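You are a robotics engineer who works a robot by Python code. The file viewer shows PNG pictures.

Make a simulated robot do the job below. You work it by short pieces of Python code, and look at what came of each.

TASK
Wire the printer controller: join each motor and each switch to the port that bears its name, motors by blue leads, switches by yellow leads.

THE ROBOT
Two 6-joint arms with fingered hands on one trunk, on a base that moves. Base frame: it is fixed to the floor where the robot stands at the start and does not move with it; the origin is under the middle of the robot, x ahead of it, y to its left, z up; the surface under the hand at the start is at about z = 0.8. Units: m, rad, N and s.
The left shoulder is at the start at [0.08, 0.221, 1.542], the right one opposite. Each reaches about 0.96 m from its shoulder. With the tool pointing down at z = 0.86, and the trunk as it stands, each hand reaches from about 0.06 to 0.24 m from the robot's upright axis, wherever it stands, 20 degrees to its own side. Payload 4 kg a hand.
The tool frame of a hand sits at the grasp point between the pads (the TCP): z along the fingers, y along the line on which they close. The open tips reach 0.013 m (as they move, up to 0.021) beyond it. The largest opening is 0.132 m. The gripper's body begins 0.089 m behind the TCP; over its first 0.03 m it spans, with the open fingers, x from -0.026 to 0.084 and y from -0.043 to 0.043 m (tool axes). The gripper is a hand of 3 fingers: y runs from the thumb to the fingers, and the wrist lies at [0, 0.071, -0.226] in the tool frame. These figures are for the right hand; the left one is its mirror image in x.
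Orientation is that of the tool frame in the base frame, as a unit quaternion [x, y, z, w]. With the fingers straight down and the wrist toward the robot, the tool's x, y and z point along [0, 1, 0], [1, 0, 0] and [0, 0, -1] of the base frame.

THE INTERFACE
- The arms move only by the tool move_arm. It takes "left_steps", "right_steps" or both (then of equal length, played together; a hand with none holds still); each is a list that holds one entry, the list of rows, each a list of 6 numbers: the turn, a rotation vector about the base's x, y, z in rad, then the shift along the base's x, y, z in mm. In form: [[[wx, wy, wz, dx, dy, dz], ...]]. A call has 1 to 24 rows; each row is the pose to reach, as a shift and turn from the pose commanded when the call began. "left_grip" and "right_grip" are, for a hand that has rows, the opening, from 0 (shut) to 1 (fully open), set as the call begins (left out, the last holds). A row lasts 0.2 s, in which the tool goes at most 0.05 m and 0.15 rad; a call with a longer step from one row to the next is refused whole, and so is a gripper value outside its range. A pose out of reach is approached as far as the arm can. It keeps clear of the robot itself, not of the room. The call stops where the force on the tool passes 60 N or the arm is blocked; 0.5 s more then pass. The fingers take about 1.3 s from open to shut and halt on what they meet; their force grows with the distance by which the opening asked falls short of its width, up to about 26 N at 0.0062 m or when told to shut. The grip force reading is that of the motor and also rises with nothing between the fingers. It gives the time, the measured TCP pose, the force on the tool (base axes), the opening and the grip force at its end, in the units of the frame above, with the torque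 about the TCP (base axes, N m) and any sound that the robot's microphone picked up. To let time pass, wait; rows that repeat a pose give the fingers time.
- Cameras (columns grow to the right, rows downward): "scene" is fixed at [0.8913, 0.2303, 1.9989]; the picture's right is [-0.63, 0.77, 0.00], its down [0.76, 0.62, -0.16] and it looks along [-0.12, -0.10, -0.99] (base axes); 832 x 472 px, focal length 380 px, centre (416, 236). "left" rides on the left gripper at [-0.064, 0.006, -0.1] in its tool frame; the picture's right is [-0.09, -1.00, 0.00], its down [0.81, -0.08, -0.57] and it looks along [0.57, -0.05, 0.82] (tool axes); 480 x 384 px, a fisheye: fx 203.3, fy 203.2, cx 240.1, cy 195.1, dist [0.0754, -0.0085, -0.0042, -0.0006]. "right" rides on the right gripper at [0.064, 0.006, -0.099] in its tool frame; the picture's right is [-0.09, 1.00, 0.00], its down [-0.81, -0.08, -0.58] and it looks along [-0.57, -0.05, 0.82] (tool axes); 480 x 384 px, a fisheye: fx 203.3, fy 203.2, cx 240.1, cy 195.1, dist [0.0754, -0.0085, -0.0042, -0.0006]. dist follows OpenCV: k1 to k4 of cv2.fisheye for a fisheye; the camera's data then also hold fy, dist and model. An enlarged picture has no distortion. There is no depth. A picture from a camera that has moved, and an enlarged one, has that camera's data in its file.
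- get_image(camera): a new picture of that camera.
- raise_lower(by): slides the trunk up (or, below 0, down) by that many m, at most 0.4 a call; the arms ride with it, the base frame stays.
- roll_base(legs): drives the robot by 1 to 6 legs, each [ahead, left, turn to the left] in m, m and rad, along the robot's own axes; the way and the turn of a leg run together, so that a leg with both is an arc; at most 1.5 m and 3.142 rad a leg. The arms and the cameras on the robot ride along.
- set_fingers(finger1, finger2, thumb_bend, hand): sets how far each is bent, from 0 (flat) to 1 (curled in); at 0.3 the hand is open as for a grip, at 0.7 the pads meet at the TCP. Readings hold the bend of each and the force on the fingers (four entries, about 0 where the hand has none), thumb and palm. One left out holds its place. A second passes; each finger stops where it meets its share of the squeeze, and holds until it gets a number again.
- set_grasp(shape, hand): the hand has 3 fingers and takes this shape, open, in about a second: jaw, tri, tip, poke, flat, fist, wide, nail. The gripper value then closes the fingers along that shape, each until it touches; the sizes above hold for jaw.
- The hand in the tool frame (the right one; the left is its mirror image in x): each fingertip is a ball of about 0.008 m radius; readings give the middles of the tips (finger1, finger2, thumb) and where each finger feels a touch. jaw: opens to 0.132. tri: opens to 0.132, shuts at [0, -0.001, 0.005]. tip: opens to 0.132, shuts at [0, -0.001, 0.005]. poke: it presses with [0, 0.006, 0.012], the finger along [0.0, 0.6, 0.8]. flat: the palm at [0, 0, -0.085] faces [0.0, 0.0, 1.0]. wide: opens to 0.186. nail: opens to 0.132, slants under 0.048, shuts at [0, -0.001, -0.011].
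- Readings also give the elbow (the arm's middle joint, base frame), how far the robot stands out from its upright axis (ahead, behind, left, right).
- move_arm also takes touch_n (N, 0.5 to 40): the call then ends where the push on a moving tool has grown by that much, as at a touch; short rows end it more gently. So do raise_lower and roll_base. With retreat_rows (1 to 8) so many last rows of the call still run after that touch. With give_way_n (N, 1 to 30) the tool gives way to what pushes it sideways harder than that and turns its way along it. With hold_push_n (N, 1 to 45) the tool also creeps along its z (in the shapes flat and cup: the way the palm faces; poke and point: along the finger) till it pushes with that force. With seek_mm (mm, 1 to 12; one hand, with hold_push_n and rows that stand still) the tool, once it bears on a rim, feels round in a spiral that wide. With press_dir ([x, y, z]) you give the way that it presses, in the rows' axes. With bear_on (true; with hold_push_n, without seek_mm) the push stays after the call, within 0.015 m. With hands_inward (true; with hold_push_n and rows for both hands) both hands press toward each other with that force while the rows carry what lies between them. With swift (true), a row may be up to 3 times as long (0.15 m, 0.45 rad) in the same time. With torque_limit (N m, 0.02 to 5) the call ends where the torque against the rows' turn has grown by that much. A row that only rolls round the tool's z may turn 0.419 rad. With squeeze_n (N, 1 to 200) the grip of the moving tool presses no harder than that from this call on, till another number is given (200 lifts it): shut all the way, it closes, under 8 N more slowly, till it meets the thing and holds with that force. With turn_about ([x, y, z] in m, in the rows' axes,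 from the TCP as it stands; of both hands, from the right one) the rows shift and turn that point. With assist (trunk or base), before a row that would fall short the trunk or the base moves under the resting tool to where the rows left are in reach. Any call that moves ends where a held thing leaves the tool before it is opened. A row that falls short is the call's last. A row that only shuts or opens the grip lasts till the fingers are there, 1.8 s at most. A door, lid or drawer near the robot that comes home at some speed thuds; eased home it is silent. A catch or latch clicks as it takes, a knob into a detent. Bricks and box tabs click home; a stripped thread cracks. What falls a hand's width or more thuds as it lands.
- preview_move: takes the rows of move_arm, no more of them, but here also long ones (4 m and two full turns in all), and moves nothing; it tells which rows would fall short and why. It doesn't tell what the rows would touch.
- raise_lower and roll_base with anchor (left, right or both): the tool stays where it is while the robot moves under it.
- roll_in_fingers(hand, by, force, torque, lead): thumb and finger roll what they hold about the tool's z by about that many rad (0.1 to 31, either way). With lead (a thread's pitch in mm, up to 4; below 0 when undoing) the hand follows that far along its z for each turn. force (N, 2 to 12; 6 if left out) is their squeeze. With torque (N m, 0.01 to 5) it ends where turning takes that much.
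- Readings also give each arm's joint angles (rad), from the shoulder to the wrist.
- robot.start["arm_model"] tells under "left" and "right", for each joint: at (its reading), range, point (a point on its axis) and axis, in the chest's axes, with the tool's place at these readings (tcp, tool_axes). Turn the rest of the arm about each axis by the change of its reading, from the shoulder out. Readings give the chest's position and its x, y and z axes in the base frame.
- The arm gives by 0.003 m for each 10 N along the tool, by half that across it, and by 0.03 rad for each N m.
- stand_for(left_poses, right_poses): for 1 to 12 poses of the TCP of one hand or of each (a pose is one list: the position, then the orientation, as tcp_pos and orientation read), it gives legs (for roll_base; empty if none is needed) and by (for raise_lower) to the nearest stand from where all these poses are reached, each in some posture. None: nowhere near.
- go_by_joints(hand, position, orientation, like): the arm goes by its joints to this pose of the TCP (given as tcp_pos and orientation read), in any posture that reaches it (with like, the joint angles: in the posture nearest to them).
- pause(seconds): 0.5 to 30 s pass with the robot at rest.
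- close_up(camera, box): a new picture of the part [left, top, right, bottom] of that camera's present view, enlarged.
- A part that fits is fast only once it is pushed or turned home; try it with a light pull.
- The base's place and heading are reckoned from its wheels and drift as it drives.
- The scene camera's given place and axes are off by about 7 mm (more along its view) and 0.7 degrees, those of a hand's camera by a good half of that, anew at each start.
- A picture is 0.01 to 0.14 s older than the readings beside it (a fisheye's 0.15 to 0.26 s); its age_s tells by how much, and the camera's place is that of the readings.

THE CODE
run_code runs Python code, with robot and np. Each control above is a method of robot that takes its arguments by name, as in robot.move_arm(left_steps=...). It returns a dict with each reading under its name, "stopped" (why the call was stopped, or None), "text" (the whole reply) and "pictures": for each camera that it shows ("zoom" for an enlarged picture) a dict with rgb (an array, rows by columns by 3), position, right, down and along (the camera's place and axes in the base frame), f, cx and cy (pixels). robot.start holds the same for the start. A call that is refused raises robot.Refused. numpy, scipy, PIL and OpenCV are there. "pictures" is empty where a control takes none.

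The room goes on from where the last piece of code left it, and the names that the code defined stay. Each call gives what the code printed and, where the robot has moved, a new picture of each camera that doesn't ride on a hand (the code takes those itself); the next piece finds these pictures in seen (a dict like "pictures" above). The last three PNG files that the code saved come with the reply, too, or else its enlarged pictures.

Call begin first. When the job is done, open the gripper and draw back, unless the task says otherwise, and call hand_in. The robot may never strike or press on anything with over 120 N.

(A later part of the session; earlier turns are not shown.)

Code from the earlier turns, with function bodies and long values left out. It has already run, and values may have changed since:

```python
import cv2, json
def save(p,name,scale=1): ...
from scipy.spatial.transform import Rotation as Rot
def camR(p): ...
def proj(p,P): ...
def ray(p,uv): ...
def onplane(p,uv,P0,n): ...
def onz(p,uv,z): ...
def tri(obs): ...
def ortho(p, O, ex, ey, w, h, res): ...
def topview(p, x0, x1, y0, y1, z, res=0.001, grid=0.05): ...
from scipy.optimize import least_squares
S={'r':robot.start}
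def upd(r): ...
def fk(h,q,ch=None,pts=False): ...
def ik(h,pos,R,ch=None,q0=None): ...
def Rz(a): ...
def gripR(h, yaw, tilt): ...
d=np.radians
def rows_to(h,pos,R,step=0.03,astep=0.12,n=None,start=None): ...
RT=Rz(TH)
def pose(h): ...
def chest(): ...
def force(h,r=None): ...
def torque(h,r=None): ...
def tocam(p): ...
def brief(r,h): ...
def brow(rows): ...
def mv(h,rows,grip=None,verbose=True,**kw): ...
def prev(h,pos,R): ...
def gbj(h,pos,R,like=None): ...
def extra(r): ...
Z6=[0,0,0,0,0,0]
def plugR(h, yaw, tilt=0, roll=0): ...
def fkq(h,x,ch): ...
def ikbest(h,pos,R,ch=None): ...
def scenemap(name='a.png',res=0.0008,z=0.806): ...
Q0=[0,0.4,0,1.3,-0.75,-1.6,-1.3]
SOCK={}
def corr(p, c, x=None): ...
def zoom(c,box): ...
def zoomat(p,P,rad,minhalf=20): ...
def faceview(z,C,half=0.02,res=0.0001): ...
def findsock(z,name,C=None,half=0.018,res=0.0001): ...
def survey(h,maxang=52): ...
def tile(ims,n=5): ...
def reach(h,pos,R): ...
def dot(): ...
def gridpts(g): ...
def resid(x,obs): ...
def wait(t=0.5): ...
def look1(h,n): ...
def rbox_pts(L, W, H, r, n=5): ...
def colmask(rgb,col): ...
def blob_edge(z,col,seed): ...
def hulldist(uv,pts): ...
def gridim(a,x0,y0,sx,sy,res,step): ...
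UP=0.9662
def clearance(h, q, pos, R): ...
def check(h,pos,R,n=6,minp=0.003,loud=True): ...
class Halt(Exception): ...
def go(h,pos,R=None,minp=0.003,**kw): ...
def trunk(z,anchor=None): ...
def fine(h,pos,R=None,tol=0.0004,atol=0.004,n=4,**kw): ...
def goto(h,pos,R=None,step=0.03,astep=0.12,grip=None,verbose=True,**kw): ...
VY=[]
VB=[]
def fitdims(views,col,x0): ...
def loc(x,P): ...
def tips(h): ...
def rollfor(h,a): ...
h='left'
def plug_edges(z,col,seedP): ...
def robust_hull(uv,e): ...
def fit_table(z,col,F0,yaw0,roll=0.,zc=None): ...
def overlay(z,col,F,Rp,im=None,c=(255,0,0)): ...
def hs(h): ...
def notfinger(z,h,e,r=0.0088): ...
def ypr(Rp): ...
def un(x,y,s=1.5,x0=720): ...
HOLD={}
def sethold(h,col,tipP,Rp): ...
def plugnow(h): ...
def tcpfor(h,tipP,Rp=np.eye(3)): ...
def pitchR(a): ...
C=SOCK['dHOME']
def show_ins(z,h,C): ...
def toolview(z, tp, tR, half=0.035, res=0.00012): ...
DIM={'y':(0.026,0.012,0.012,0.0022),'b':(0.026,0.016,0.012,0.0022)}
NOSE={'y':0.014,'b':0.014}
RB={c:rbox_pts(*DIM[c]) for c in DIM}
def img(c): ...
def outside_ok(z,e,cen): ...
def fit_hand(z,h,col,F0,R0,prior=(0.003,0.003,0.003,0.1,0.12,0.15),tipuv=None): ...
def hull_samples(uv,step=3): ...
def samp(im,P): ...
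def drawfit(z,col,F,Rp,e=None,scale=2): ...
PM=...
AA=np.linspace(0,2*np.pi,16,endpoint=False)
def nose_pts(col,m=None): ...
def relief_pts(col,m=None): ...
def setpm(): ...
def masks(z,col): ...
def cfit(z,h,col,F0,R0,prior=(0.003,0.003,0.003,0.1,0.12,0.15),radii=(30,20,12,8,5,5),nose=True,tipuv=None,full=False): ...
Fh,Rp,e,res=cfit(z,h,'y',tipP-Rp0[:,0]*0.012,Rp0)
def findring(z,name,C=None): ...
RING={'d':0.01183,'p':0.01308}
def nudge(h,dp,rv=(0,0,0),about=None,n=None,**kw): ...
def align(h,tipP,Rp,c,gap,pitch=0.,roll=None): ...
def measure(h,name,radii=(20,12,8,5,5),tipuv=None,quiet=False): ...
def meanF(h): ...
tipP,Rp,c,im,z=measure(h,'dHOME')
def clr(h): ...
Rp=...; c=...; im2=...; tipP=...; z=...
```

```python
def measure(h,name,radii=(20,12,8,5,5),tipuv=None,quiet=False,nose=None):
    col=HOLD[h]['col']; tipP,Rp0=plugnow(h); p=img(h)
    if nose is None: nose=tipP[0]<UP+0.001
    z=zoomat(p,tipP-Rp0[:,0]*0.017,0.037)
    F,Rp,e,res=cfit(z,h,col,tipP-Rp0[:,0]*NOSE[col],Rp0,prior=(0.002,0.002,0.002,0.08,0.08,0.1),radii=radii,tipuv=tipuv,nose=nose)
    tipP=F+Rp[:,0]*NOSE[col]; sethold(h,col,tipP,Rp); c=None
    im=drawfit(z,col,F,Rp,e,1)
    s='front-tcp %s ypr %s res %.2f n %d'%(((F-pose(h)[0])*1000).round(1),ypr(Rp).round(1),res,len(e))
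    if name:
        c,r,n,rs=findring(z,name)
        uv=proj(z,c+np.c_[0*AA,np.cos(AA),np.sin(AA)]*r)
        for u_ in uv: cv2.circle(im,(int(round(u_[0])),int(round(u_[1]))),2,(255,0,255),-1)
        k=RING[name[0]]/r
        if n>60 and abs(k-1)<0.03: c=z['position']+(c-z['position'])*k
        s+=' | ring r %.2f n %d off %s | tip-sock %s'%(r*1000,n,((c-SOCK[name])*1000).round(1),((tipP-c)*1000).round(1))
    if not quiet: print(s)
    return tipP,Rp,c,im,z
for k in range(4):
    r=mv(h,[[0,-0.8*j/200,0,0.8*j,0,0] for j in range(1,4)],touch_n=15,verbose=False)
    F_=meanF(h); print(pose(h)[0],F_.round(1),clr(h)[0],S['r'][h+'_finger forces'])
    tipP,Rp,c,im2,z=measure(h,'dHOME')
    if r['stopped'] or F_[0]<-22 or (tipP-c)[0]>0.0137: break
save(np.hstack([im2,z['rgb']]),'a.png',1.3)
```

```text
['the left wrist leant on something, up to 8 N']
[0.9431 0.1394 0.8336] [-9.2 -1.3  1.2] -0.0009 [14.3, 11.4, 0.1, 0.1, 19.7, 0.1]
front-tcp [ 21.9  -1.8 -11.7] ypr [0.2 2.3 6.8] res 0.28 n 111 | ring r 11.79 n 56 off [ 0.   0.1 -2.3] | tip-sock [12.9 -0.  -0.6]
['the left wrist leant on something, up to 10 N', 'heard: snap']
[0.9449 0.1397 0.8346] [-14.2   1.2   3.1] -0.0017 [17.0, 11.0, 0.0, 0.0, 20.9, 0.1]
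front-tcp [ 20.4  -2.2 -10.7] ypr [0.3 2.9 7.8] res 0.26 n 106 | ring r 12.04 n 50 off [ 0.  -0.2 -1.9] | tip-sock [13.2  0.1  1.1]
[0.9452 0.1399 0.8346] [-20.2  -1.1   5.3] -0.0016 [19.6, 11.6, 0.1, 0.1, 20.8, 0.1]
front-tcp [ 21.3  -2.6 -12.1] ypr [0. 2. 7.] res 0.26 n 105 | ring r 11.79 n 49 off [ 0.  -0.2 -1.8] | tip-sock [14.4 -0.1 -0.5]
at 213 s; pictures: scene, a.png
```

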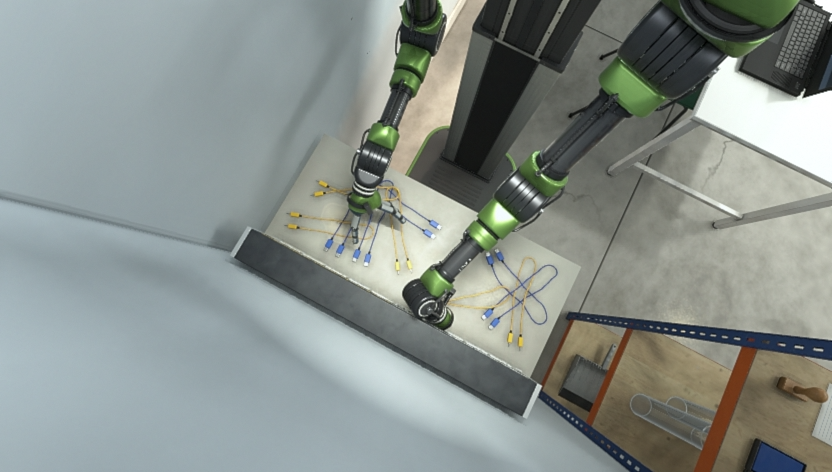

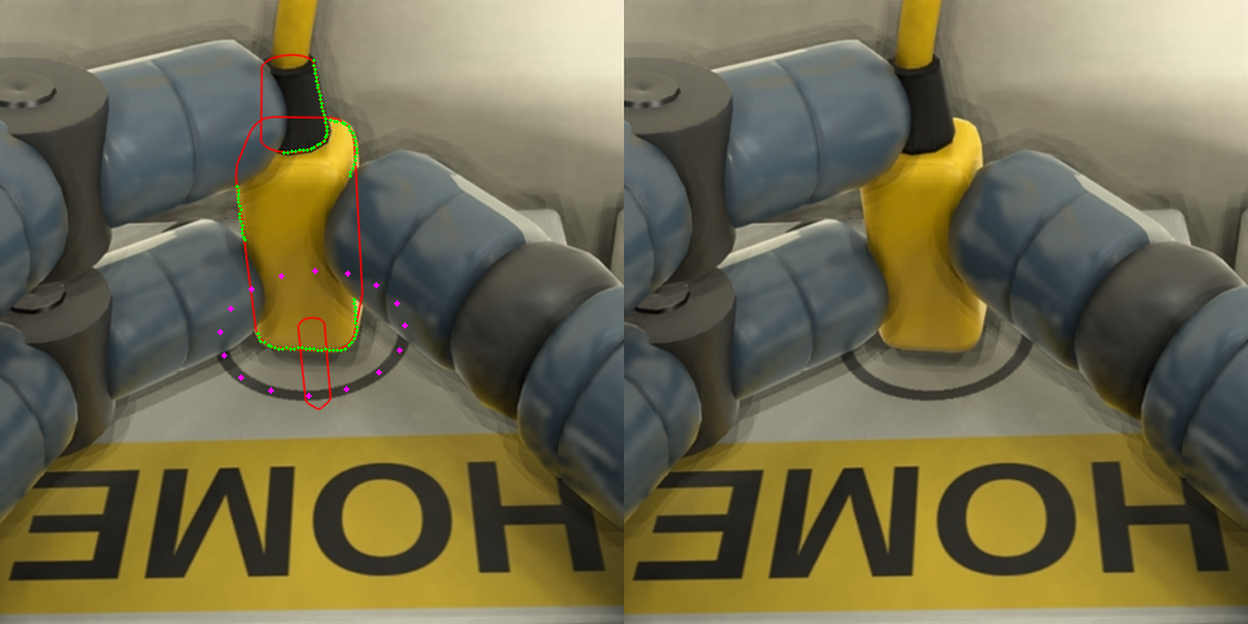

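```python
for k in range(10):
    r=mv(h,[[0,0.8*j/400,0,-0.8*j,0,0] for j in range(1,3)],verbose=False)
    F_=meanF(h); print(pose(h)[0],F_.round(1),clr(h)[0])
    if F_[0]>2.5: break
tipP,Rp,c,im2,z=measure(h,'dHOME')
nudge(h,[0.0012,0,0]); print(meanF(h))
mv(h,[Z6],grip=0.17); print(meanF(h))
p0,R0=pose(h); go(h,p0+[-0.006,0,0.02],R0,step=0.007,minp=-1); go(h,p0+[-0.035,0,0.035],R0,step=0.012); wait(0.6)
p=img(h); z=zoomat(p,C-[0.015,0,0],0.04)
F_,Rp_,e_,res=cfit(z,None,'y',C.copy(),np.eye(3),nose=False); c,r_,n_,_=findring(z,'dHOME'); print((F_-c)*1000,ypr(Rp_),r_)
pr=img('right'); z3=zoomat(pr,C-[0.015,0,0],0.04)
save(np.hstack([drawfit(z,'y',F_,Rp_,e_,1),np.rot90(z3['rgb'],2)]),'a.png',1.3)
```

```text
[0.9451 0.14   0.8346] [-18.2  -2.1   4. ] -0.0009
[0.945  0.14   0.8347] [-15.2  -2.2   3.1] -0.0006
[0.9449 0.1399 0.8349] [-11.9  -1.9   2.8] -0.0014
[0.9447 0.1397 0.835 ] [-6.2  1.   1.3] -0.0011
[0.9441 0.1392 0.8349] [-3.  -0.2 -1.4] -0.0009
[0.944  0.1391 0.8345] [-1.   2.3  1.2] -0.0003
[0.9437 0.1388 0.8348] [ 2.7  1.8 -0.2] -0.0009
front-tcp [ 23.3  -2.2 -11.1] ypr [0.5 1.6 7.3] res 0.29 n 110 | ring r 11.71 n 51 off [ 0.  -0.8 -0.2] | tip-sock [14.9  0.  -1.1]
['the left wrist leant on something, up to 4 N']
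[ 4.1318  1.8379 -0.4   ]
left pos [0.9438 0.1388 0.8361] F [0.5 0.2 0.5] T [ 0.01 -0.    0.  ] w 0.0230 g 0.0 stop=None ['the left wrist leant on something, up to 7 N']
[0.5292 0.0999 0.3   ]
[ 1.409  -0.4012 -1.8729] [-0.5999  2.369   1.1986] 0.01178711252317688
at 227 s; pictures: scene, a.png
```

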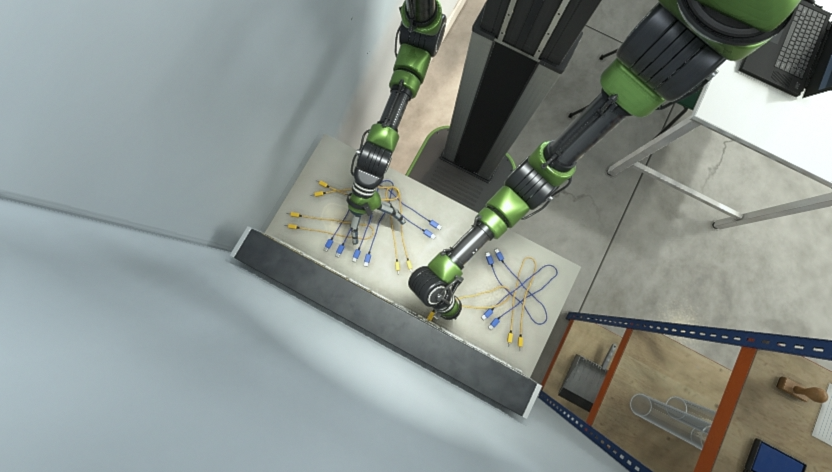

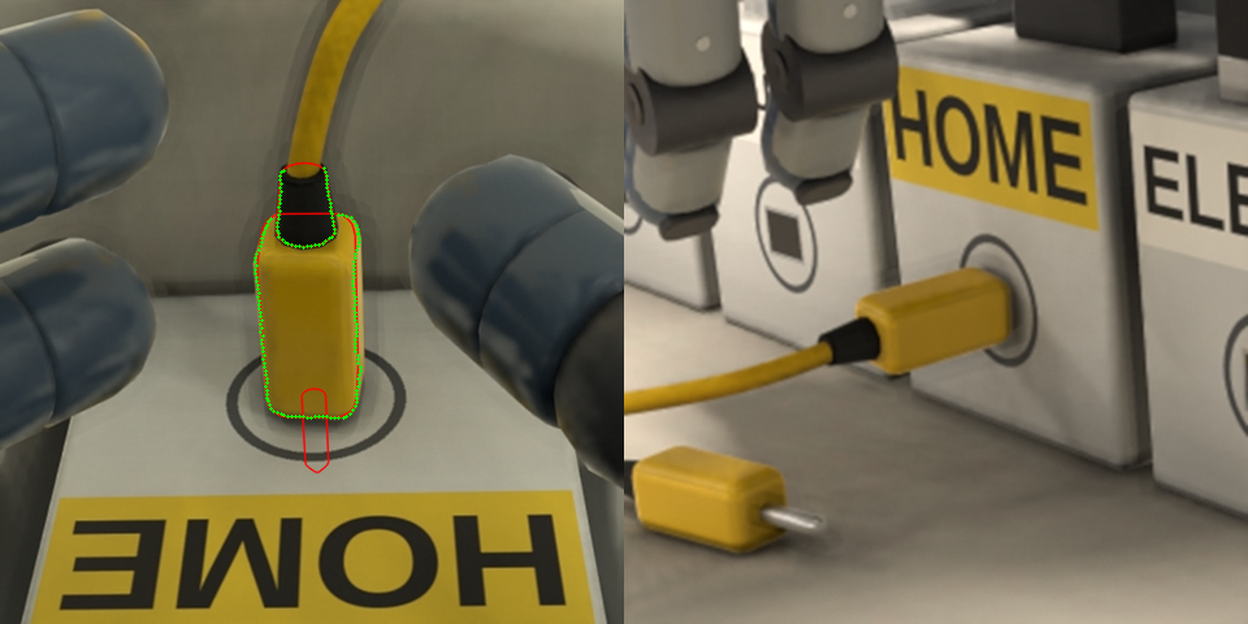

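```python
def colmask(rgb,col):
    hsv=cv2.cvtColor(rgb,cv2.COLOR_RGB2HSV).astype(int)
    if col=='y': return (hsv[...,0]>=15)&(hsv[...,0]<=35)&(hsv[...,1]>118)&(hsv[...,2]>50)
    return (hsv[...,0]>=100)&(hsv[...,0]<=125)&(hsv[...,1]>105)&(hsv[...,2]>45)
def park(h):
    s=1 if h=='left' else -1
    p,R=pose(h)
    if p[2]<0.87: go(h,[min(p[0],0.88),p[1],0.88],R,minp=-1)
    go(h,[0.66,s*0.30,0.93],plugR(h,0,d(30)),step=0.045,astep=0.14)
go('left',[0.86,0.16,0.89])
trunk(1.56)
park('left');park('right');wait(0.5)
# scene camera correction from the two plugs measured by hand camera
SC=np.array([-0.003,0.0175,0.0])
def scenemap(name='a.png',res=0.0008,z=0.806,u0=0.57,u1=1.0,v0=-0.48,v1=0.52):
    a=zoom('scene',[255,125,455,330]); b=zoom('scene',[395,190,595,400])
    for c in(a,b): c['position']=c['position']+SC
    A=topview(a,u0,u1,v0,v1,z,res); B=topview(b,u0,u1,v0,v1,z,res)
    k=int(np.clip((v1-0.02)/res,0,A.shape[1])); A[:,:k]=B[:,:k]
    if name: save(A,name)
    return A
M=scenemap()
```

```text
at 234 s; pictures: scene, a.png
```

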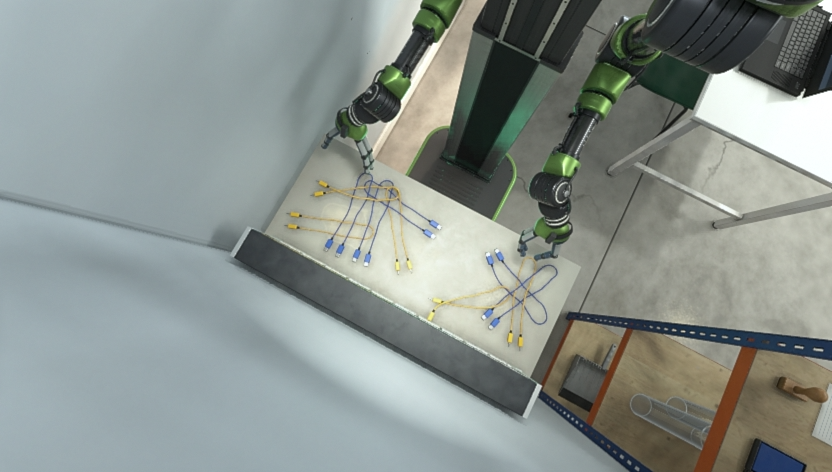

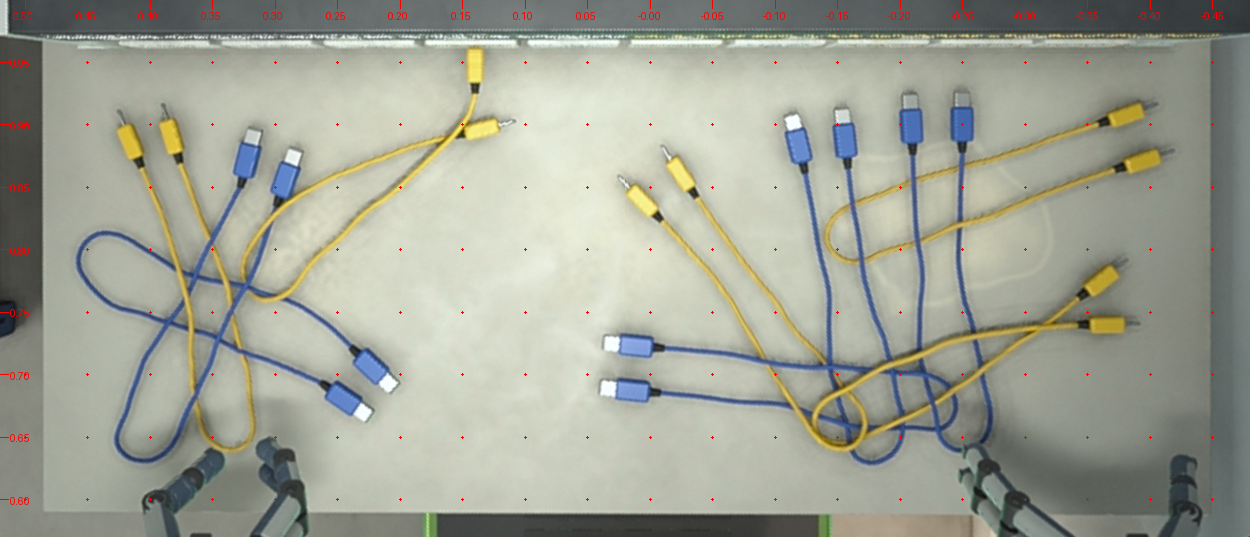

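```python
def extra(r):
    skip=('time_s','left_','right_','trunk travel','robot x','stands out','chest ','left joints allow','right joints allow','stopped in row')
    return [l for l in r['text'].split('\n') if l and not l.startswith(skip)]
def brief(r,h):
    st=r['stopped']; st=st[:60] if st else st
    return '%s pos %s F %s w %.4f g %.1f stop=%s'%(h,RT.T@np.array(r[h+'_tcp_pos']),force(h,r).round(1),r[h+'_width'],r[h+'_grip_force'],st)
ZP=0.8065
def locate(h,col,F,yaw,rad=0.04,coarse=True):
    L=DIM[col][0]; F=np.array([F[0],F[1],F[2] if len(F)>2 else ZP]); p=img(h); z=zoomat(p,F-Rz(yaw)[:,0]*L/2,rad)
    if coarse: F,yaw,e=fit_table(z,col,F,yaw)
    F2,Rp,e,res=cfit(z,h,col,F,Rz(yaw),prior=(0.002,0.002,0.001,0.06,0.05,0.1),radii=(12,8,5,5))
    # slide along the ray to table height when the plug lies flat
    y_,pt,rl=ypr(Rp)
    if abs(pt)<4 and abs(F2[2]-ZP)<0.003:
        Cc=F2-Rp[:,0]*L/2; dv=Cc-z['position']; F2=F2+dv*(ZP-Cc[2])/dv[2]
    print('  plug',F2,ypr(Rp).round(1),'res %.2f n %d'%(res,len(e)))
    return F2,Rp,drawfit(z,col,F2,Rp,e,1)
OPEN={'y':0.145,'b':0.175}
def grasp_pose(h,F,yaw,tilt,xf):
    R=plugR(h,yaw,tilt,-0.03 if h=='left' else 0.03)
    return F-Rz(yaw)[:,0]*xf+R[:,1]*0.0005,R
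def hover(h,col,F,yaw,tilt=d(9),xf=0.0215,z=0.85):
    F=np.array([F[0],F[1],ZP]); P,R=grasp_pose(h,F,yaw,tilt,xf)
    go(h,[P[0],P[1],z+0.025],R,grip=OPEN[col]+0.1,step=0.04,astep=0.14); go(h,[P[0],P[1],z],R,step=0.013); wait(0.6)
    F,Rp,im=locate(h,col,F,yaw); return F,np.radians(ypr(Rp)[0]),im
def descend(h,col,F,yaw,tilt=d(9),xf=0.0215,side=0.):
    P,R=grasp_pose(h,F,yaw,tilt,xf); P=P+R[:,1]*side
    go(h,[P[0],P[1],0.834],R,step=0.01,grip=OPEN[col]); go(h,[P[0],P[1],0.8275],R,step=0.004,touch_n=4); wait(0.6)
    F,Rp,im=locate(h,col,F,yaw,coarse=False,rad=0.037); yaw=np.radians(ypr(Rp)[0])
    P,R=grasp_pose(h,F,yaw,tilt,xf); P=P+R[:,1]*side; tp,tR=pose(h); dp=P-tp
    if np.hypot(*dp[:2])>0.0007: nudge(h,[dp[0],dp[1],0],Rot.from_matrix(R@tR.T).as_rotvec())
    r=mv(h,[[0,0,0,0,0,-1.0*k] for k in range(1,19)],touch_n=3,verbose=False); wait(0.5)
    T=tips(h); print('  tip heights',T[:,2],'ff',S['r'][h+'_finger forces'])
    F2,Rp,im=locate(h,col,F,yaw,coarse=False,rad=0.037)
    tp,tR=pose(h); print('  plug front in tool',(tR.T@(F2-tp)*1000).round(1),'tips y',np.array(S['r'][h+'_fingertips'])[:,1])
    return F2,Rp,im
def close(h,col,F,Rp,lift=0.02):
    mv(h,[Z6],grip=0,squeeze_n=12,verbose=False)
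    sethold(h,col,F+Rp[:,0]*NOSE[col],Rp)
    mv(h,[Z6,Z6],grip=0,squeeze_n=24,verbose=False)
    mv(h,[[0,0,0,0,0,lift*1000*k/5] for k in range(1,6)],verbose=False); wait(0.6)
    r=S['r']; print('  w',r[h+'_width'],'ff',r[h+'_finger forces'],'touch',r.get(h+'_touch'))
    return measure(h,None,radii=(30,20,12,8,5,5))
def mv(h,rows,grip=None,verbose=True,**kw):
    a={h+'_steps':brow(rows)}
    if grip is not None: a[h+'_grip']=float(grip)
    for k in ('press_dir','turn_about'):
        if k in kw: kw[k]=[float(x) for x in RT@np.array(kw[k],float)]
    r=upd(robot.move_arm(**a,**kw))
    ex=extra(r)
    if verbose or r['stopped']: print(brief(r,h),ex if ex else '')
    elif ex: print(ex)
    return r
trunk(1.50)
h='left'
F,yaw,im0=hover(h,'y',[0.899,0.421],d(18))
F,Rp,im1=descend(h,'y',F,yaw,side=-0.001)
save(np.hstack([im0,im1]),'a.png')
```

```text
plug [0.9015 0.4213 0.8104] [22.  -2.4  0.2] res 0.74 n 209
  plug [0.9031 0.4208 0.8061] [22.2 -1.6  1.1] res 0.68 n 211
left pos [0.8849 0.4128 0.8164] F [-0.3  0.4  1. ] w 0.0191 g 0.1 stop=stopped in row 14 (left hand): the force on the tool changed 
  tip heights [0.8112 0.8137 0.812 ] ff [0.7, 0.1, 0.1, 0.1, 0.0, 0.0]
  plug [0.9036 0.4204 0.8062] [22.9 -1.4  1.2] res 0.74 n 191
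  plug front in tool [18.5 -0.5 13.6] tips y [ 0.0181  0.018  -0.0188]
at 246 s; pictures: scene, a.png
```

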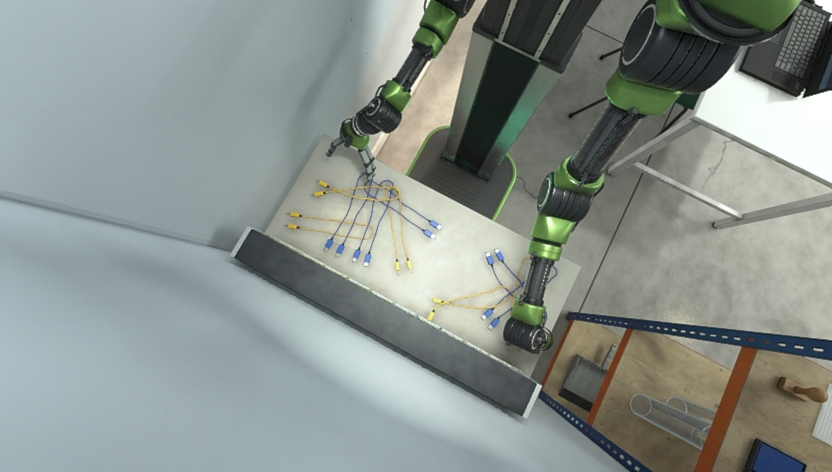

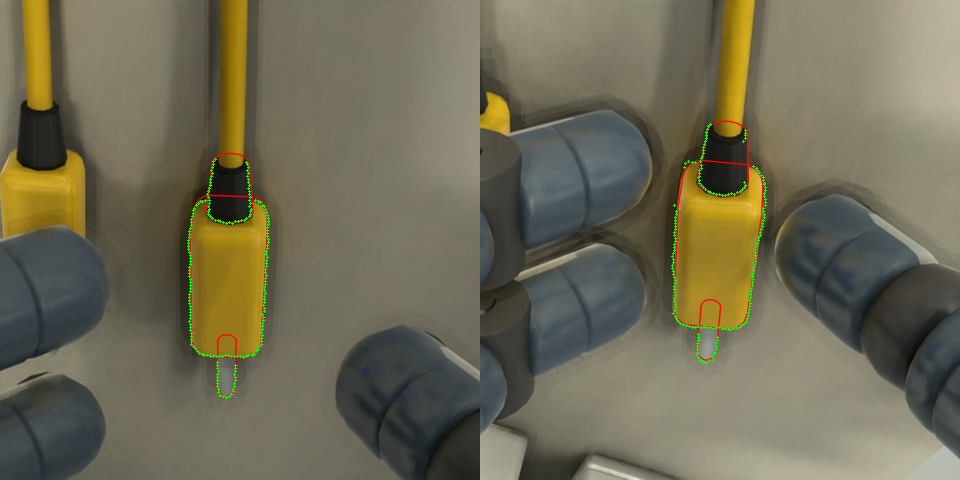

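```python
def chroma(rgb,col):
    r_,g_,b_=rgb[...,0],rgb[...,1],rgb[...,2]
    return ((r_+g_)/2-b_) if col=='y' else (b_-r_)
def cfit(z,h,col,F0,R0,prior=(0.003,0.003,0.003,0.1,0.12,0.15),radii=(30,20,12,8,5,5),nose=True,tipuv=None,full=False):
    rgb,mb,mx=masks(z,col); r_,g_,b_=rgb[...,0],rgb[...,1],rgb[...,2]; ch=chroma(rgb,col)
    uv=proj(z,F0+R0[:,0]*(-DIM[col][0]-0.004)); sc=z['f']/((F0-z['position'])@z['along']); k=int(0.007*sc)
    i0,j0=int(np.clip(uv[0],k,479-k)),int(np.clip(uv[1],k,479-k)); lo=np.percentile(mx[j0-k:j0+k,i0-k:i0+k],8)
    dark=(mx<min(62,lo*1.35+10))&(mx-rgb.min(2)<14); md=cv2.GaussianBlur(dark.astype(np.float32),(0,0),1.0)
    fing=((b_>=r_+3)&(mx<150)&(mb<0.3)&(md<0.5)).astype(np.float32)
    if h is None: fing*=0
    elif col=='b': fing=cv2.morphologyEx(fing,cv2.MORPH_OPEN,np.ones((7,7)))
    pr=np.array(prior); parts=[RB[col],relief_pts(col),nose_pts(col)]
    def pz(x): 
        Rp=R0@Rot.from_rotvec(x[3:]).as_matrix(); return F0-R0[:,0]*0.016+R0@x[:3]+Rp[:,0]*0.016,Rp
    x=np.zeros(6); Hh,Ww=mb.shape
    for it,k in enumerate(radii):
        F,Rp=pz(x); HS=[hull_samples(proj(z,P@Rp.T+F)) for P in parts]; E=[]
        t=np.arange(-k,k+0.01,0.5)
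        for j,(P,N,_) in enumerate(HS):
            Q=P[:,None,:]+t[None,:,None]*N[:,None,:]
            if j<2:
                pf=samp([mb,md][j],Q); cr=(pf[:,:-1]>=0.5)&(pf[:,1:]<0.5)
                cost=np.where(cr,abs(t[:-1]+0.25)[None],1e9); i=cost.argmin(1); ok=cost.min(1)<1e8
                e=P+(t[i]+0.25)[:,None]*N
                if j==0:
                    t2=np.arange(-4,4.01,0.5); pf=samp(ch,e[:,None,:]+t2[None,:,None]*N[:,None,:]); g=np.clip(pf[:,:-2]-pf[:,2:],0,None)
                    w=np.clip(g-0.6*g.max(1,keepdims=True),0,None); e=e+((w*t2[1:-1]).sum(1)/np.maximum(w.sum(1),1e-6))[:,None]*N
                for o in(4,7): ok&=samp(fing,e+o*N)<0.3
                if j==0:
                    Eq=HS[1][2]; ok&=(P@Eq[:,:2].T+Eq[:,2]).max(1)>2+k/3
                else:
                    rear=proj(z,F+Rp[:,0]*(-DIM[col][0]-PM[col]['RL']))
                    ok&=~((samp(mb,e+4*N)>0.3)&(np.linalg.norm(e-rear,axis=1)<0.0045*sc))
                    if k>20: ok&=False
            else:
                if not nose or k>8: E.append(np.zeros((0,2))); continue
                pf=np.stack([samp(c,Q) for c in(r_,g_,b_)],-1); gr=np.linalg.norm(pf[:,2:]-pf[:,:-2],axis=2)
                sc_=gr*np.exp(-0.5*(t[1:-1]/(k*0.7))**2); i=sc_.argmax(1); e=P+t[1:-1][i][:,None]*N
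                Eq=HS[0][2]; ok=((P@Eq[:,:2].T+Eq[:,2]).max(1)>k+1)&(gr[np.arange(len(i)),i]>3)
                for o in(0,4): ok&=samp(fing,e+o*N)<0.3
            ok&=(e[:,0]>2)&(e[:,1]>2)&(e[:,0]<Ww-3)&(e[:,1]<Hh-3)
            if h is not None: ok&=notfinger(z,h,e,0.007)
            E.append(e[ok])
        def f(x):
            F,Rp=pz(x); out=[(hulldist(proj(z,P@Rp.T+F),e)-0.5)*w for P,e,w in zip(parts,E,(0.5,0.3,0.5)) if len(e)]
            if tipuv is not None: out.append(np.repeat((proj(z,F+Rp[:,0]*NOSE[col])-tipuv)*0.5,12))
            return np.concatenate(out+[np.repeat(x/pr*0.5,4)])
        s=least_squares(f,x,loss='cauchy',f_scale=max(0.8,k/8),x_scale=pr,max_nfev=25); x=s.x
    F,Rp=pz(x); n=sum(len(e) for e in E)
    return F,Rp,(E if full else np.vstack(E)),float(np.median(abs(s.fun[:n]))*2)
for V,col,F0,yw in [(VY,'y',[0.8742,0.0979,0.8063],-1.0485),(VB,'b',[0.7016,0.2231,0.8069],-2.0543)]:
    for zz in V:
        F_,Rp_,e_,res=cfit(zz,None,col,np.array(F0),Rz(yw),radii=(16,10,8,5,5)); print(col,F_,ypr(Rp_).round(1),round(res,2))
F,Rp,im1=locate(h,'y',F,yaw,coarse=False,rad=0.037)
tipP,Rp,c,im2,z=close(h,'y',F,Rp)
save(np.hstack([im1,im2]),'a.png')
```

```text
y [0.8737 0.0984 0.8067] [-60.1  -0.8  -2.1] 0.18
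y [0.8743 0.0977 0.8074] [-60.2  -0.1   0.3] 0.19
y [0.874  0.0973 0.8061] [-60.4   0.3   1. ] 0.31
b [0.7018 0.2234 0.8068] [-117.6   -1.9   -0.4] 0.29
b [0.6996 0.2218 0.8084] [-117.9    0.2   -0.8] 0.22
b [0.7026 0.2223 0.8061] [-117.3   -0.7    4. ] 0.3
  plug [0.9037 0.4204 0.8063] [22.9 -0.9  0.1] res 0.45 n 201
  w 0.0093 ff [7.6, 8.0, 0.0, 0.1, 15.0, 0.0] touch [[-0.0093, 0.0085, 0.0063], [0.0116, 0.0065, 0.0054], [0.0011, -0.0047, 0.0042]]
front-tcp [19.7 10.4 -9.2] ypr [32.2  0.1  5.8] res 0.51 n 135
at 250 s; pictures: scene, a.png
```

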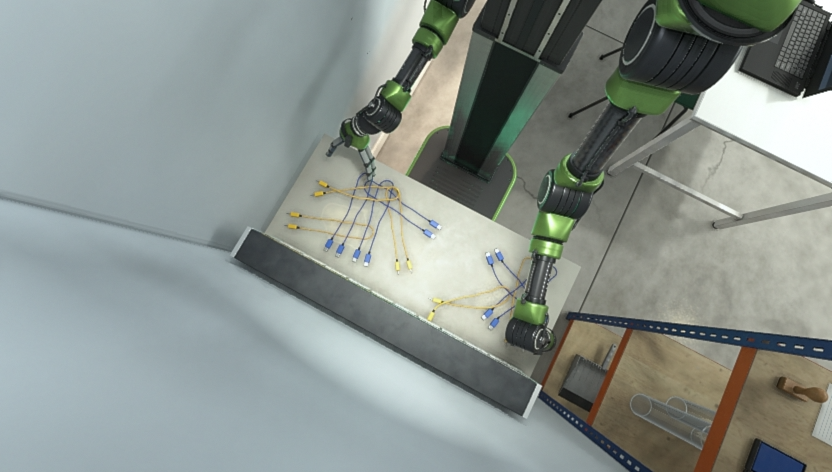

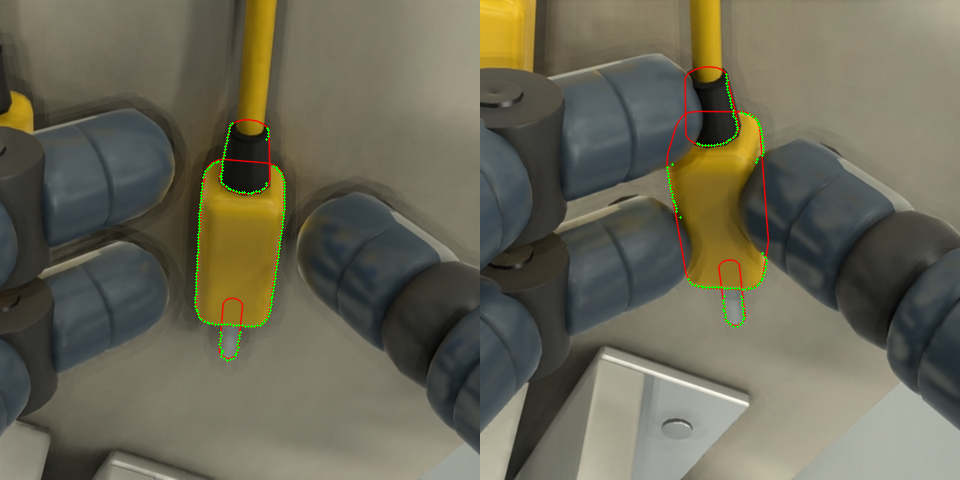

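```python
for bu in [0.34,0.2]:
  ch=(np.array([bu,0.0,1.58]),np.eye(3))
  for z_ in [0.95,1.05,1.15,1.25,1.35]:
    out=[]
    for tl in [20,35,50,70]:
        q,e,m=ik('left',np.array([0.73,0.36,z_]),plugR('left',0,d(tl)),ch,Q0); out.append('%d:%.3f/%.2f(el %.2f j6 %.2f)'%(tl,e,m,q[3],q[5]))
    print(bu,z_,out)
dot()
```

```text
0.34 0.95 ['20:0.000/0.69(el 1.87 j6 -1.09)', '35:0.000/0.69(el 1.87 j6 -0.75)', '50:0.000/0.62(el 1.78 j6 -0.40)', '70:0.000/0.18(el 1.54 j6 -0.30)']
0.34 1.05 ['20:0.000/0.40(el 2.17 j6 -1.33)', '35:0.000/0.38(el 2.18 j6 -0.98)', '50:0.000/0.44(el 2.12 j6 -0.59)', '70:0.000/0.51(el 1.93 j6 -0.13)']
0.34 1.15 ['20:0.000/0.16(el 2.40 j6 -1.60)', '35:0.000/0.12(el 2.45 j6 -1.25)', '50:0.000/0.15(el 2.42 j6 -0.84)', '70:0.000/0.30(el 2.26 j6 -0.28)']
0.34 1.25 ['20:0.002/0.00(el 2.57 j6 -1.92)', '35:0.030/0.00(el 2.57 j6 -1.65)', '50:0.033/0.00(el 2.57 j6 -1.00)', '70:0.000/0.01(el 2.55 j6 -0.56)']
0.34 1.35 ['20:0.051/0.00(el 2.57 j6 -2.01)', '35:0.062/0.00(el 2.57 j6 -2.01)', '50:0.088/0.00(el 2.57 j6 -1.98)', '70:0.062/0.00(el 2.57 j6 -0.45)']
0.2 0.95 ['20:0.000/0.83(el 1.54 j6 -1.17)', '35:0.000/0.98(el 1.59 j6 -0.90)', '50:0.000/0.96(el 1.55 j6 -0.62)', '70:0.000/0.94(el 1.34 j6 -0.46)']
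0.2 1.05 ['20:0.000/0.60(el 1.82 j6 -1.40)', '35:0.000/0.67(el 1.90 j6 -1.13)', '50:0.000/0.68(el 1.89 j6 -0.82)', '70:0.000/0.82(el 1.75 j6 -0.46)']
0.2 1.15 ['20:0.000/0.37(el 2.03 j6 -1.64)', '35:0.000/0.43(el 2.13 j6 -1.38)', '50:0.000/0.41(el 2.15 j6 -1.05)', '70:0.000/0.50(el 2.06 j6 -0.61)']
0.2 1.25 ['20:0.000/0.13(el 2.17 j6 -1.88)', '35:0.000/0.27(el 2.30 j6 -1.65)', '50:0.000/0.21(el 2.36 j6 -1.33)', '70:0.000/0.25(el 2.32 j6 -0.85)']
0.2 1.35 ['20:0.017/0.00(el 2.25 j6 -2.01)', '35:0.000/0.09(el 2.38 j6 -1.92)', '50:0.000/0.08(el 2.49 j6 -1.65)', '70:0.000/0.05(el 2.51 j6 -1.16)']
at 250 s; pictures: dot.png
```

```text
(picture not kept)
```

```python
def base(du=0,dv=0,dth=0,anchor=None):
    kw={'anchor':anchor} if anchor else {}
    r=upd(robot.roll_base(legs=[[float(du),float(dv),float(dth)]],**kw))
    print('base',chest()[0],r['stopped'] or '',extra(r) or '')
def sview(u0,u1,v0,v1,res=0.001,z=0.806):
    p=img('scene'); P=np.array([[u,v,z] for u in(u0,u1) for v in(v0,v1)])-SC; uv=proj(p,P); lo=uv.min(0);hi=uv.max(0)
    c=zoom('scene',[max(lo[0],0),max(lo[1],0),min(hi[0],832),min(hi[1],472)]); c['position']=c['position']+SC
    return topview(c,u0,u1,v0,v1,z,res)
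go(h,[0.85,0.40,0.88],plugR(h,d(10),d(20)),step=0.012)
go(h,[0.78,0.375,0.96],plugR(h,0,d(45)),step=0.012)
base(-0.16,anchor='left'); trunk(1.58,anchor='left')
V=[sview(0.58,0.98,0.1,0.5)]
go(h,[0.72,0.36,1.04],plugR(h,0,d(60)),step=0.012,touch_n=3); V.append(sview(0.58,0.98,0.1,0.5))
go(h,[0.71,0.36,1.10],plugR(h,0,d(60)),step=0.012,touch_n=3); wait(0.5); V.append(sview(0.58,0.98,0.1,0.5))
save(np.hstack(V),'a.png')
print(force(h),pose('right')[0])
```

```text
["left hand out of reach, approached as far as the arm can: row 10 (row 10: the arm would meet the robot's body; short by 0.013 m and 0.052 rad)"]
  goto err 0.013 0.058
base [0.1756 0.0022 1.4997]  
[ 0.3329  0.1384 -0.5   ] [ 0.4935 -0.3004  0.9516]
at 269 s; pictures: scene, a.png
```

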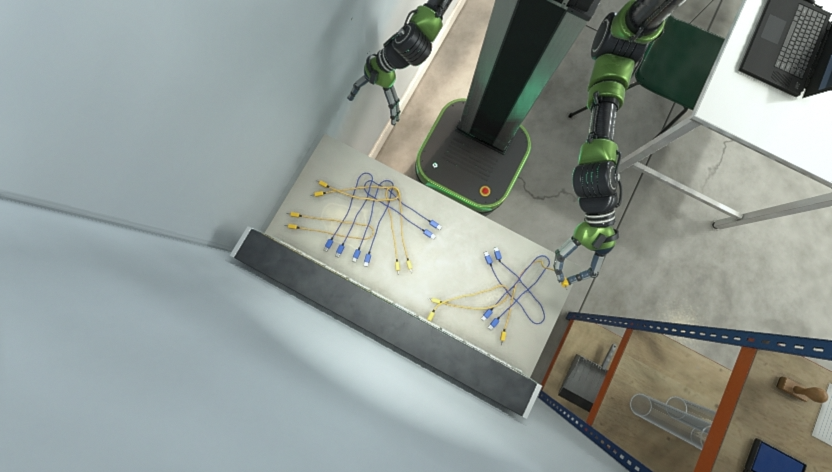

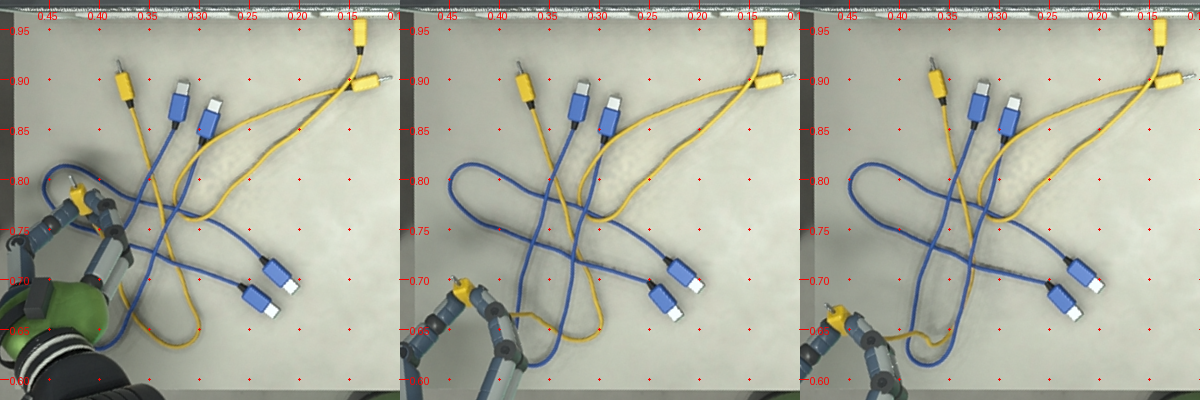

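```python
go('right',[0.62,-0.05,0.95],plugR('right',d(62),d(38)),step=0.04)
def side(c,P,rad):
    p=img(c); z=zoomat(p,P,rad); return cv2.resize(np.rot90(z['rgb'],2).copy(),(400,400))
V=[];W=[]
for z_,u_ in [(1.14,0.70),(1.19,0.69),(1.24,0.69)]:
    r=go(h,[u_,0.36,z_],plugR(h,0,d(60)),step=0.008,touch_n=3); wait(0.5)
    V.append(sview(0.58,0.98,0.1,0.5)); W.append(side('right',[0.74,0.34,0.9],0.17))
    if r['stopped']: break
save(np.vstack([np.hstack(V),np.hstack(W)[:,:np.hstack(V).shape[1]]]),'a.png')
```

```text
at 281 s; pictures: scene, a.png
```

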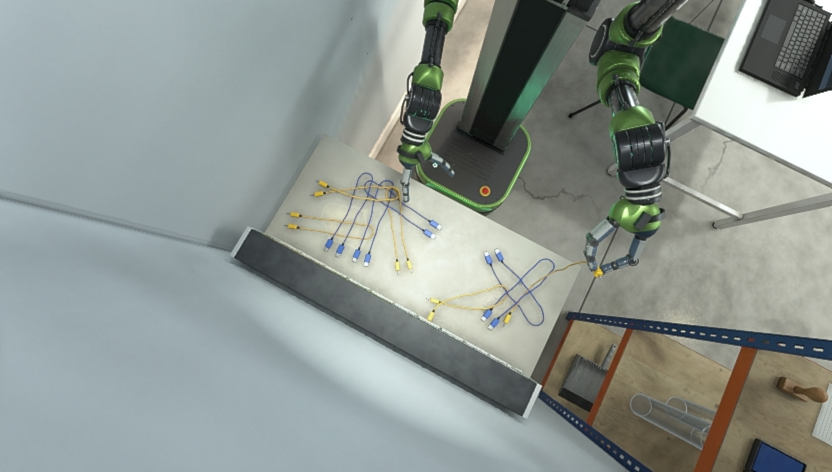

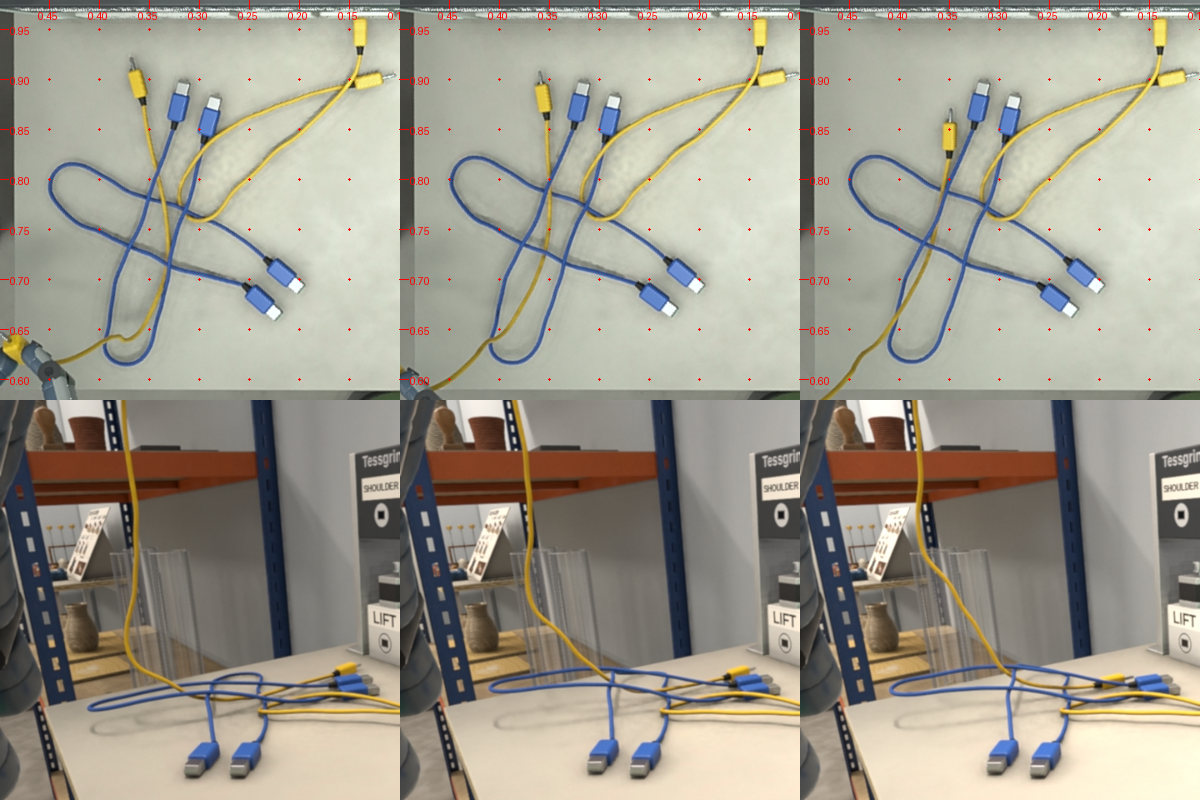

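```python
def pull(h,pts,R,view,sidecam=None,sideP=None,step=0.008):
    V=[];W=[]
    for P in pts:
        r=go(h,P,R,step=step,touch_n=3); wait(0.5)
        V.append(sview(*view))
        if sidecam: W.append(side(sidecam,sideP,0.17))
        if r['stopped']: break
    a=np.hstack(V)
    if sidecam: 
        b=np.hstack(W); b=cv2.resize(b,(a.shape[1],int(b.shape[0]*a.shape[1]/b.shape[1]))); a=np.vstack([a,b])
    save(a,'a.png')
base(-0.06,anchor='left')
pull(h,[[0.675,0.35,1.28],[0.66,0.345,1.31],[0.65,0.34,1.335]],plugR(h,0,d(60)),(0.58,0.98,0.1,0.5),'right',[0.74,0.34,0.9])
```

```text
base [0.1165 0.0026 1.5775]  
CHECK FAIL left [0.66  0.345 1.31 ] clear [0.3617 0.4585 0.1414] margin 0.13 q [ 0.19 -0.06  0.    2.44 -0.55 -1.32 -1.53]
Traceback (most recent call last):
  File "code55", line 13, in <module>
    pull(h,[[0.675,0.35,1.28],[0.66,0.345,1.31],[0.65,0.34,1.335]],plugR(h,0,d(60)),(0.58,0.98,0.1,0.5),'right',[0.74,0.34,0.9])
    ~~~~^^^^^^^^^^^^^^^^^^^^^^^^^^^^^^^^^^^^^^^^^^^^^^^^^^^^^^^^^^^^^^^^^^^^^^^^^^^^^^^^^^^^^^^^^^^^^^^^^^^^^^^^^^^^^^^^^^^^^^^^
  File "code55", line 4, in pull
    r=go(h,P,R,step=step,touch_n=3); wait(0.5)
  File "code27", line 35, in go
    if not check(h,pos,R,minp=minp): raise Halt('check')
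                                     ^^^^^^^^^^^^^^^^^^^
Halt: check
at 286 s; pictures: scene, 724_zoom.png, 726_zoom.png
```

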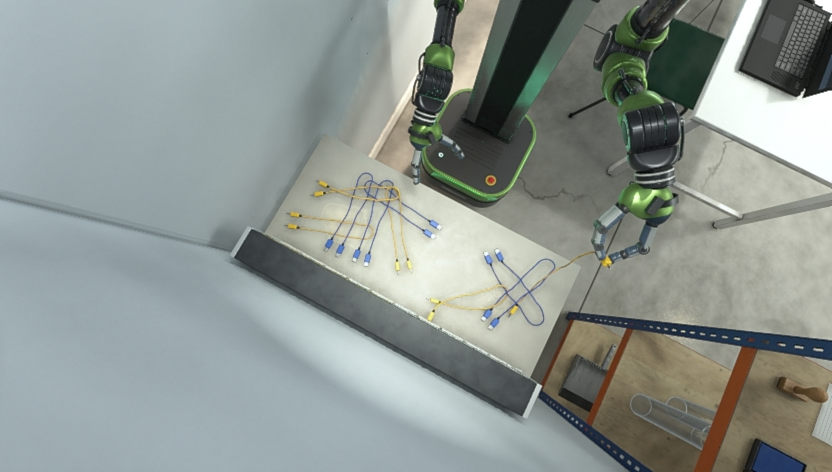

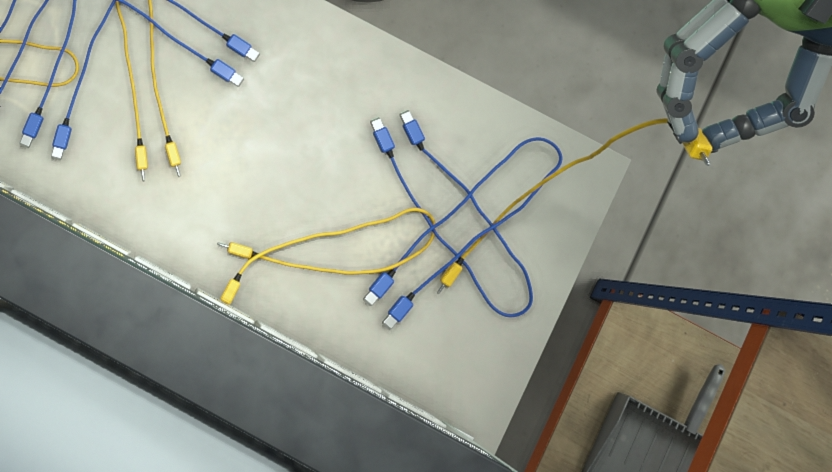

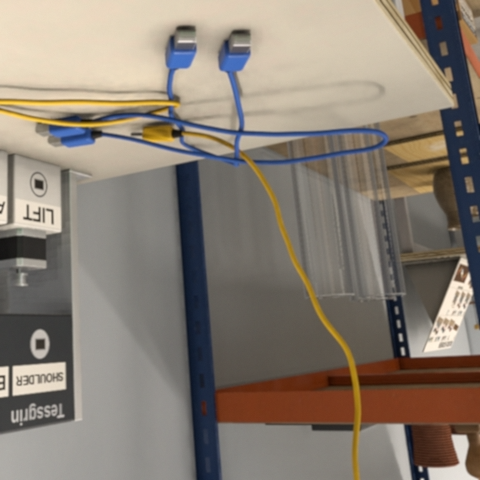

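```python
base(-0.10,anchor='both')
pull(h,[[0.65,0.345,1.305],[0.635,0.34,1.33],[0.63,0.335,1.36]],plugR(h,0,d(60)),(0.58,0.98,0.1,0.5),'right',[0.74,0.34,0.9])
```

```text
base [0.0165 0.003  1.5773]
at 296 s; pictures: scene, a.png
```

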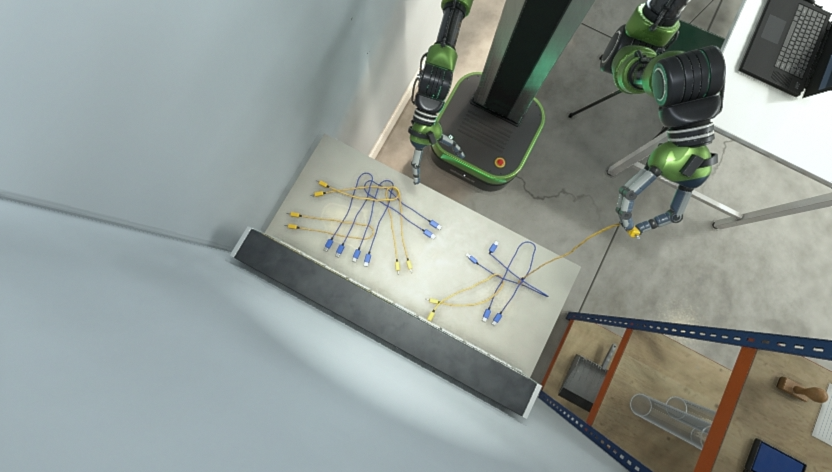

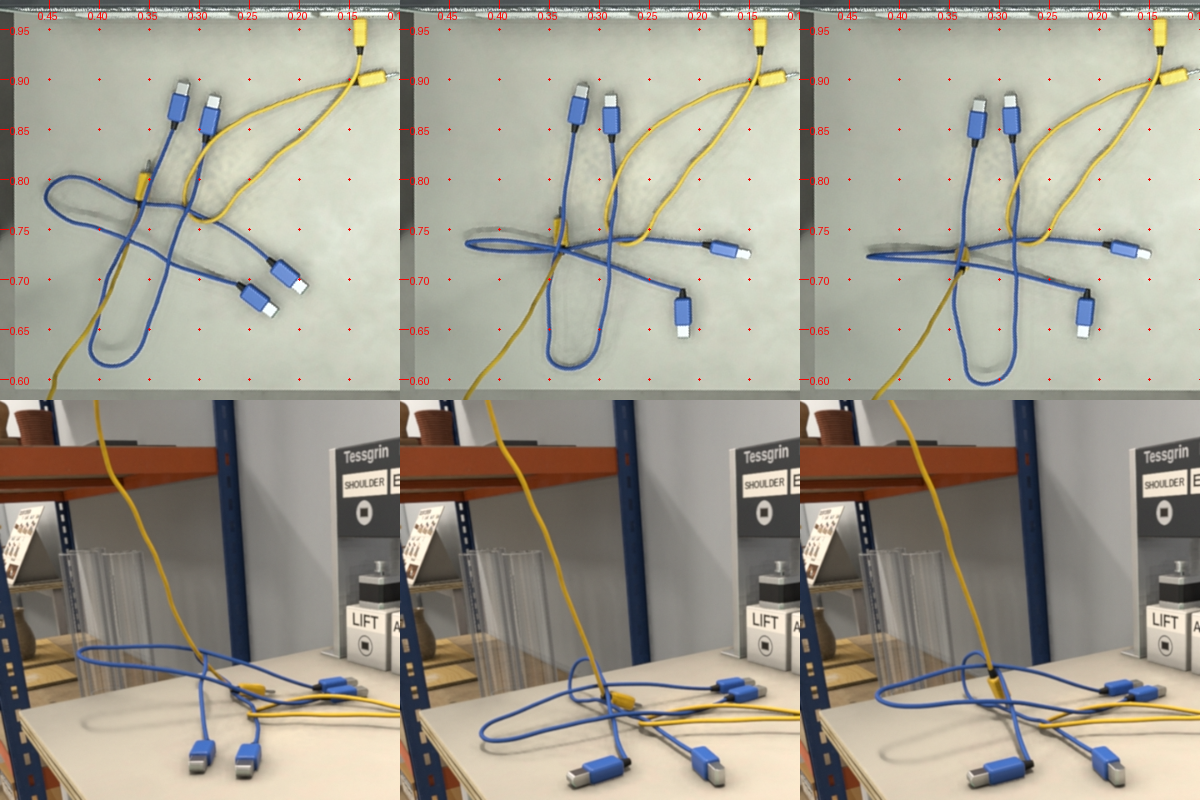

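```python
p=img('right'); z=zoomat(p,[0.72,0.32,0.845],0.06); a=np.rot90(z['rgb'],2)
b=sview(0.66,0.79,0.26,0.39,0.13/480)
save(np.hstack([a,cv2.resize(b,(480,480))]),'a.png',1.3)
```

```text
at 296 s; pictures: a.png
```

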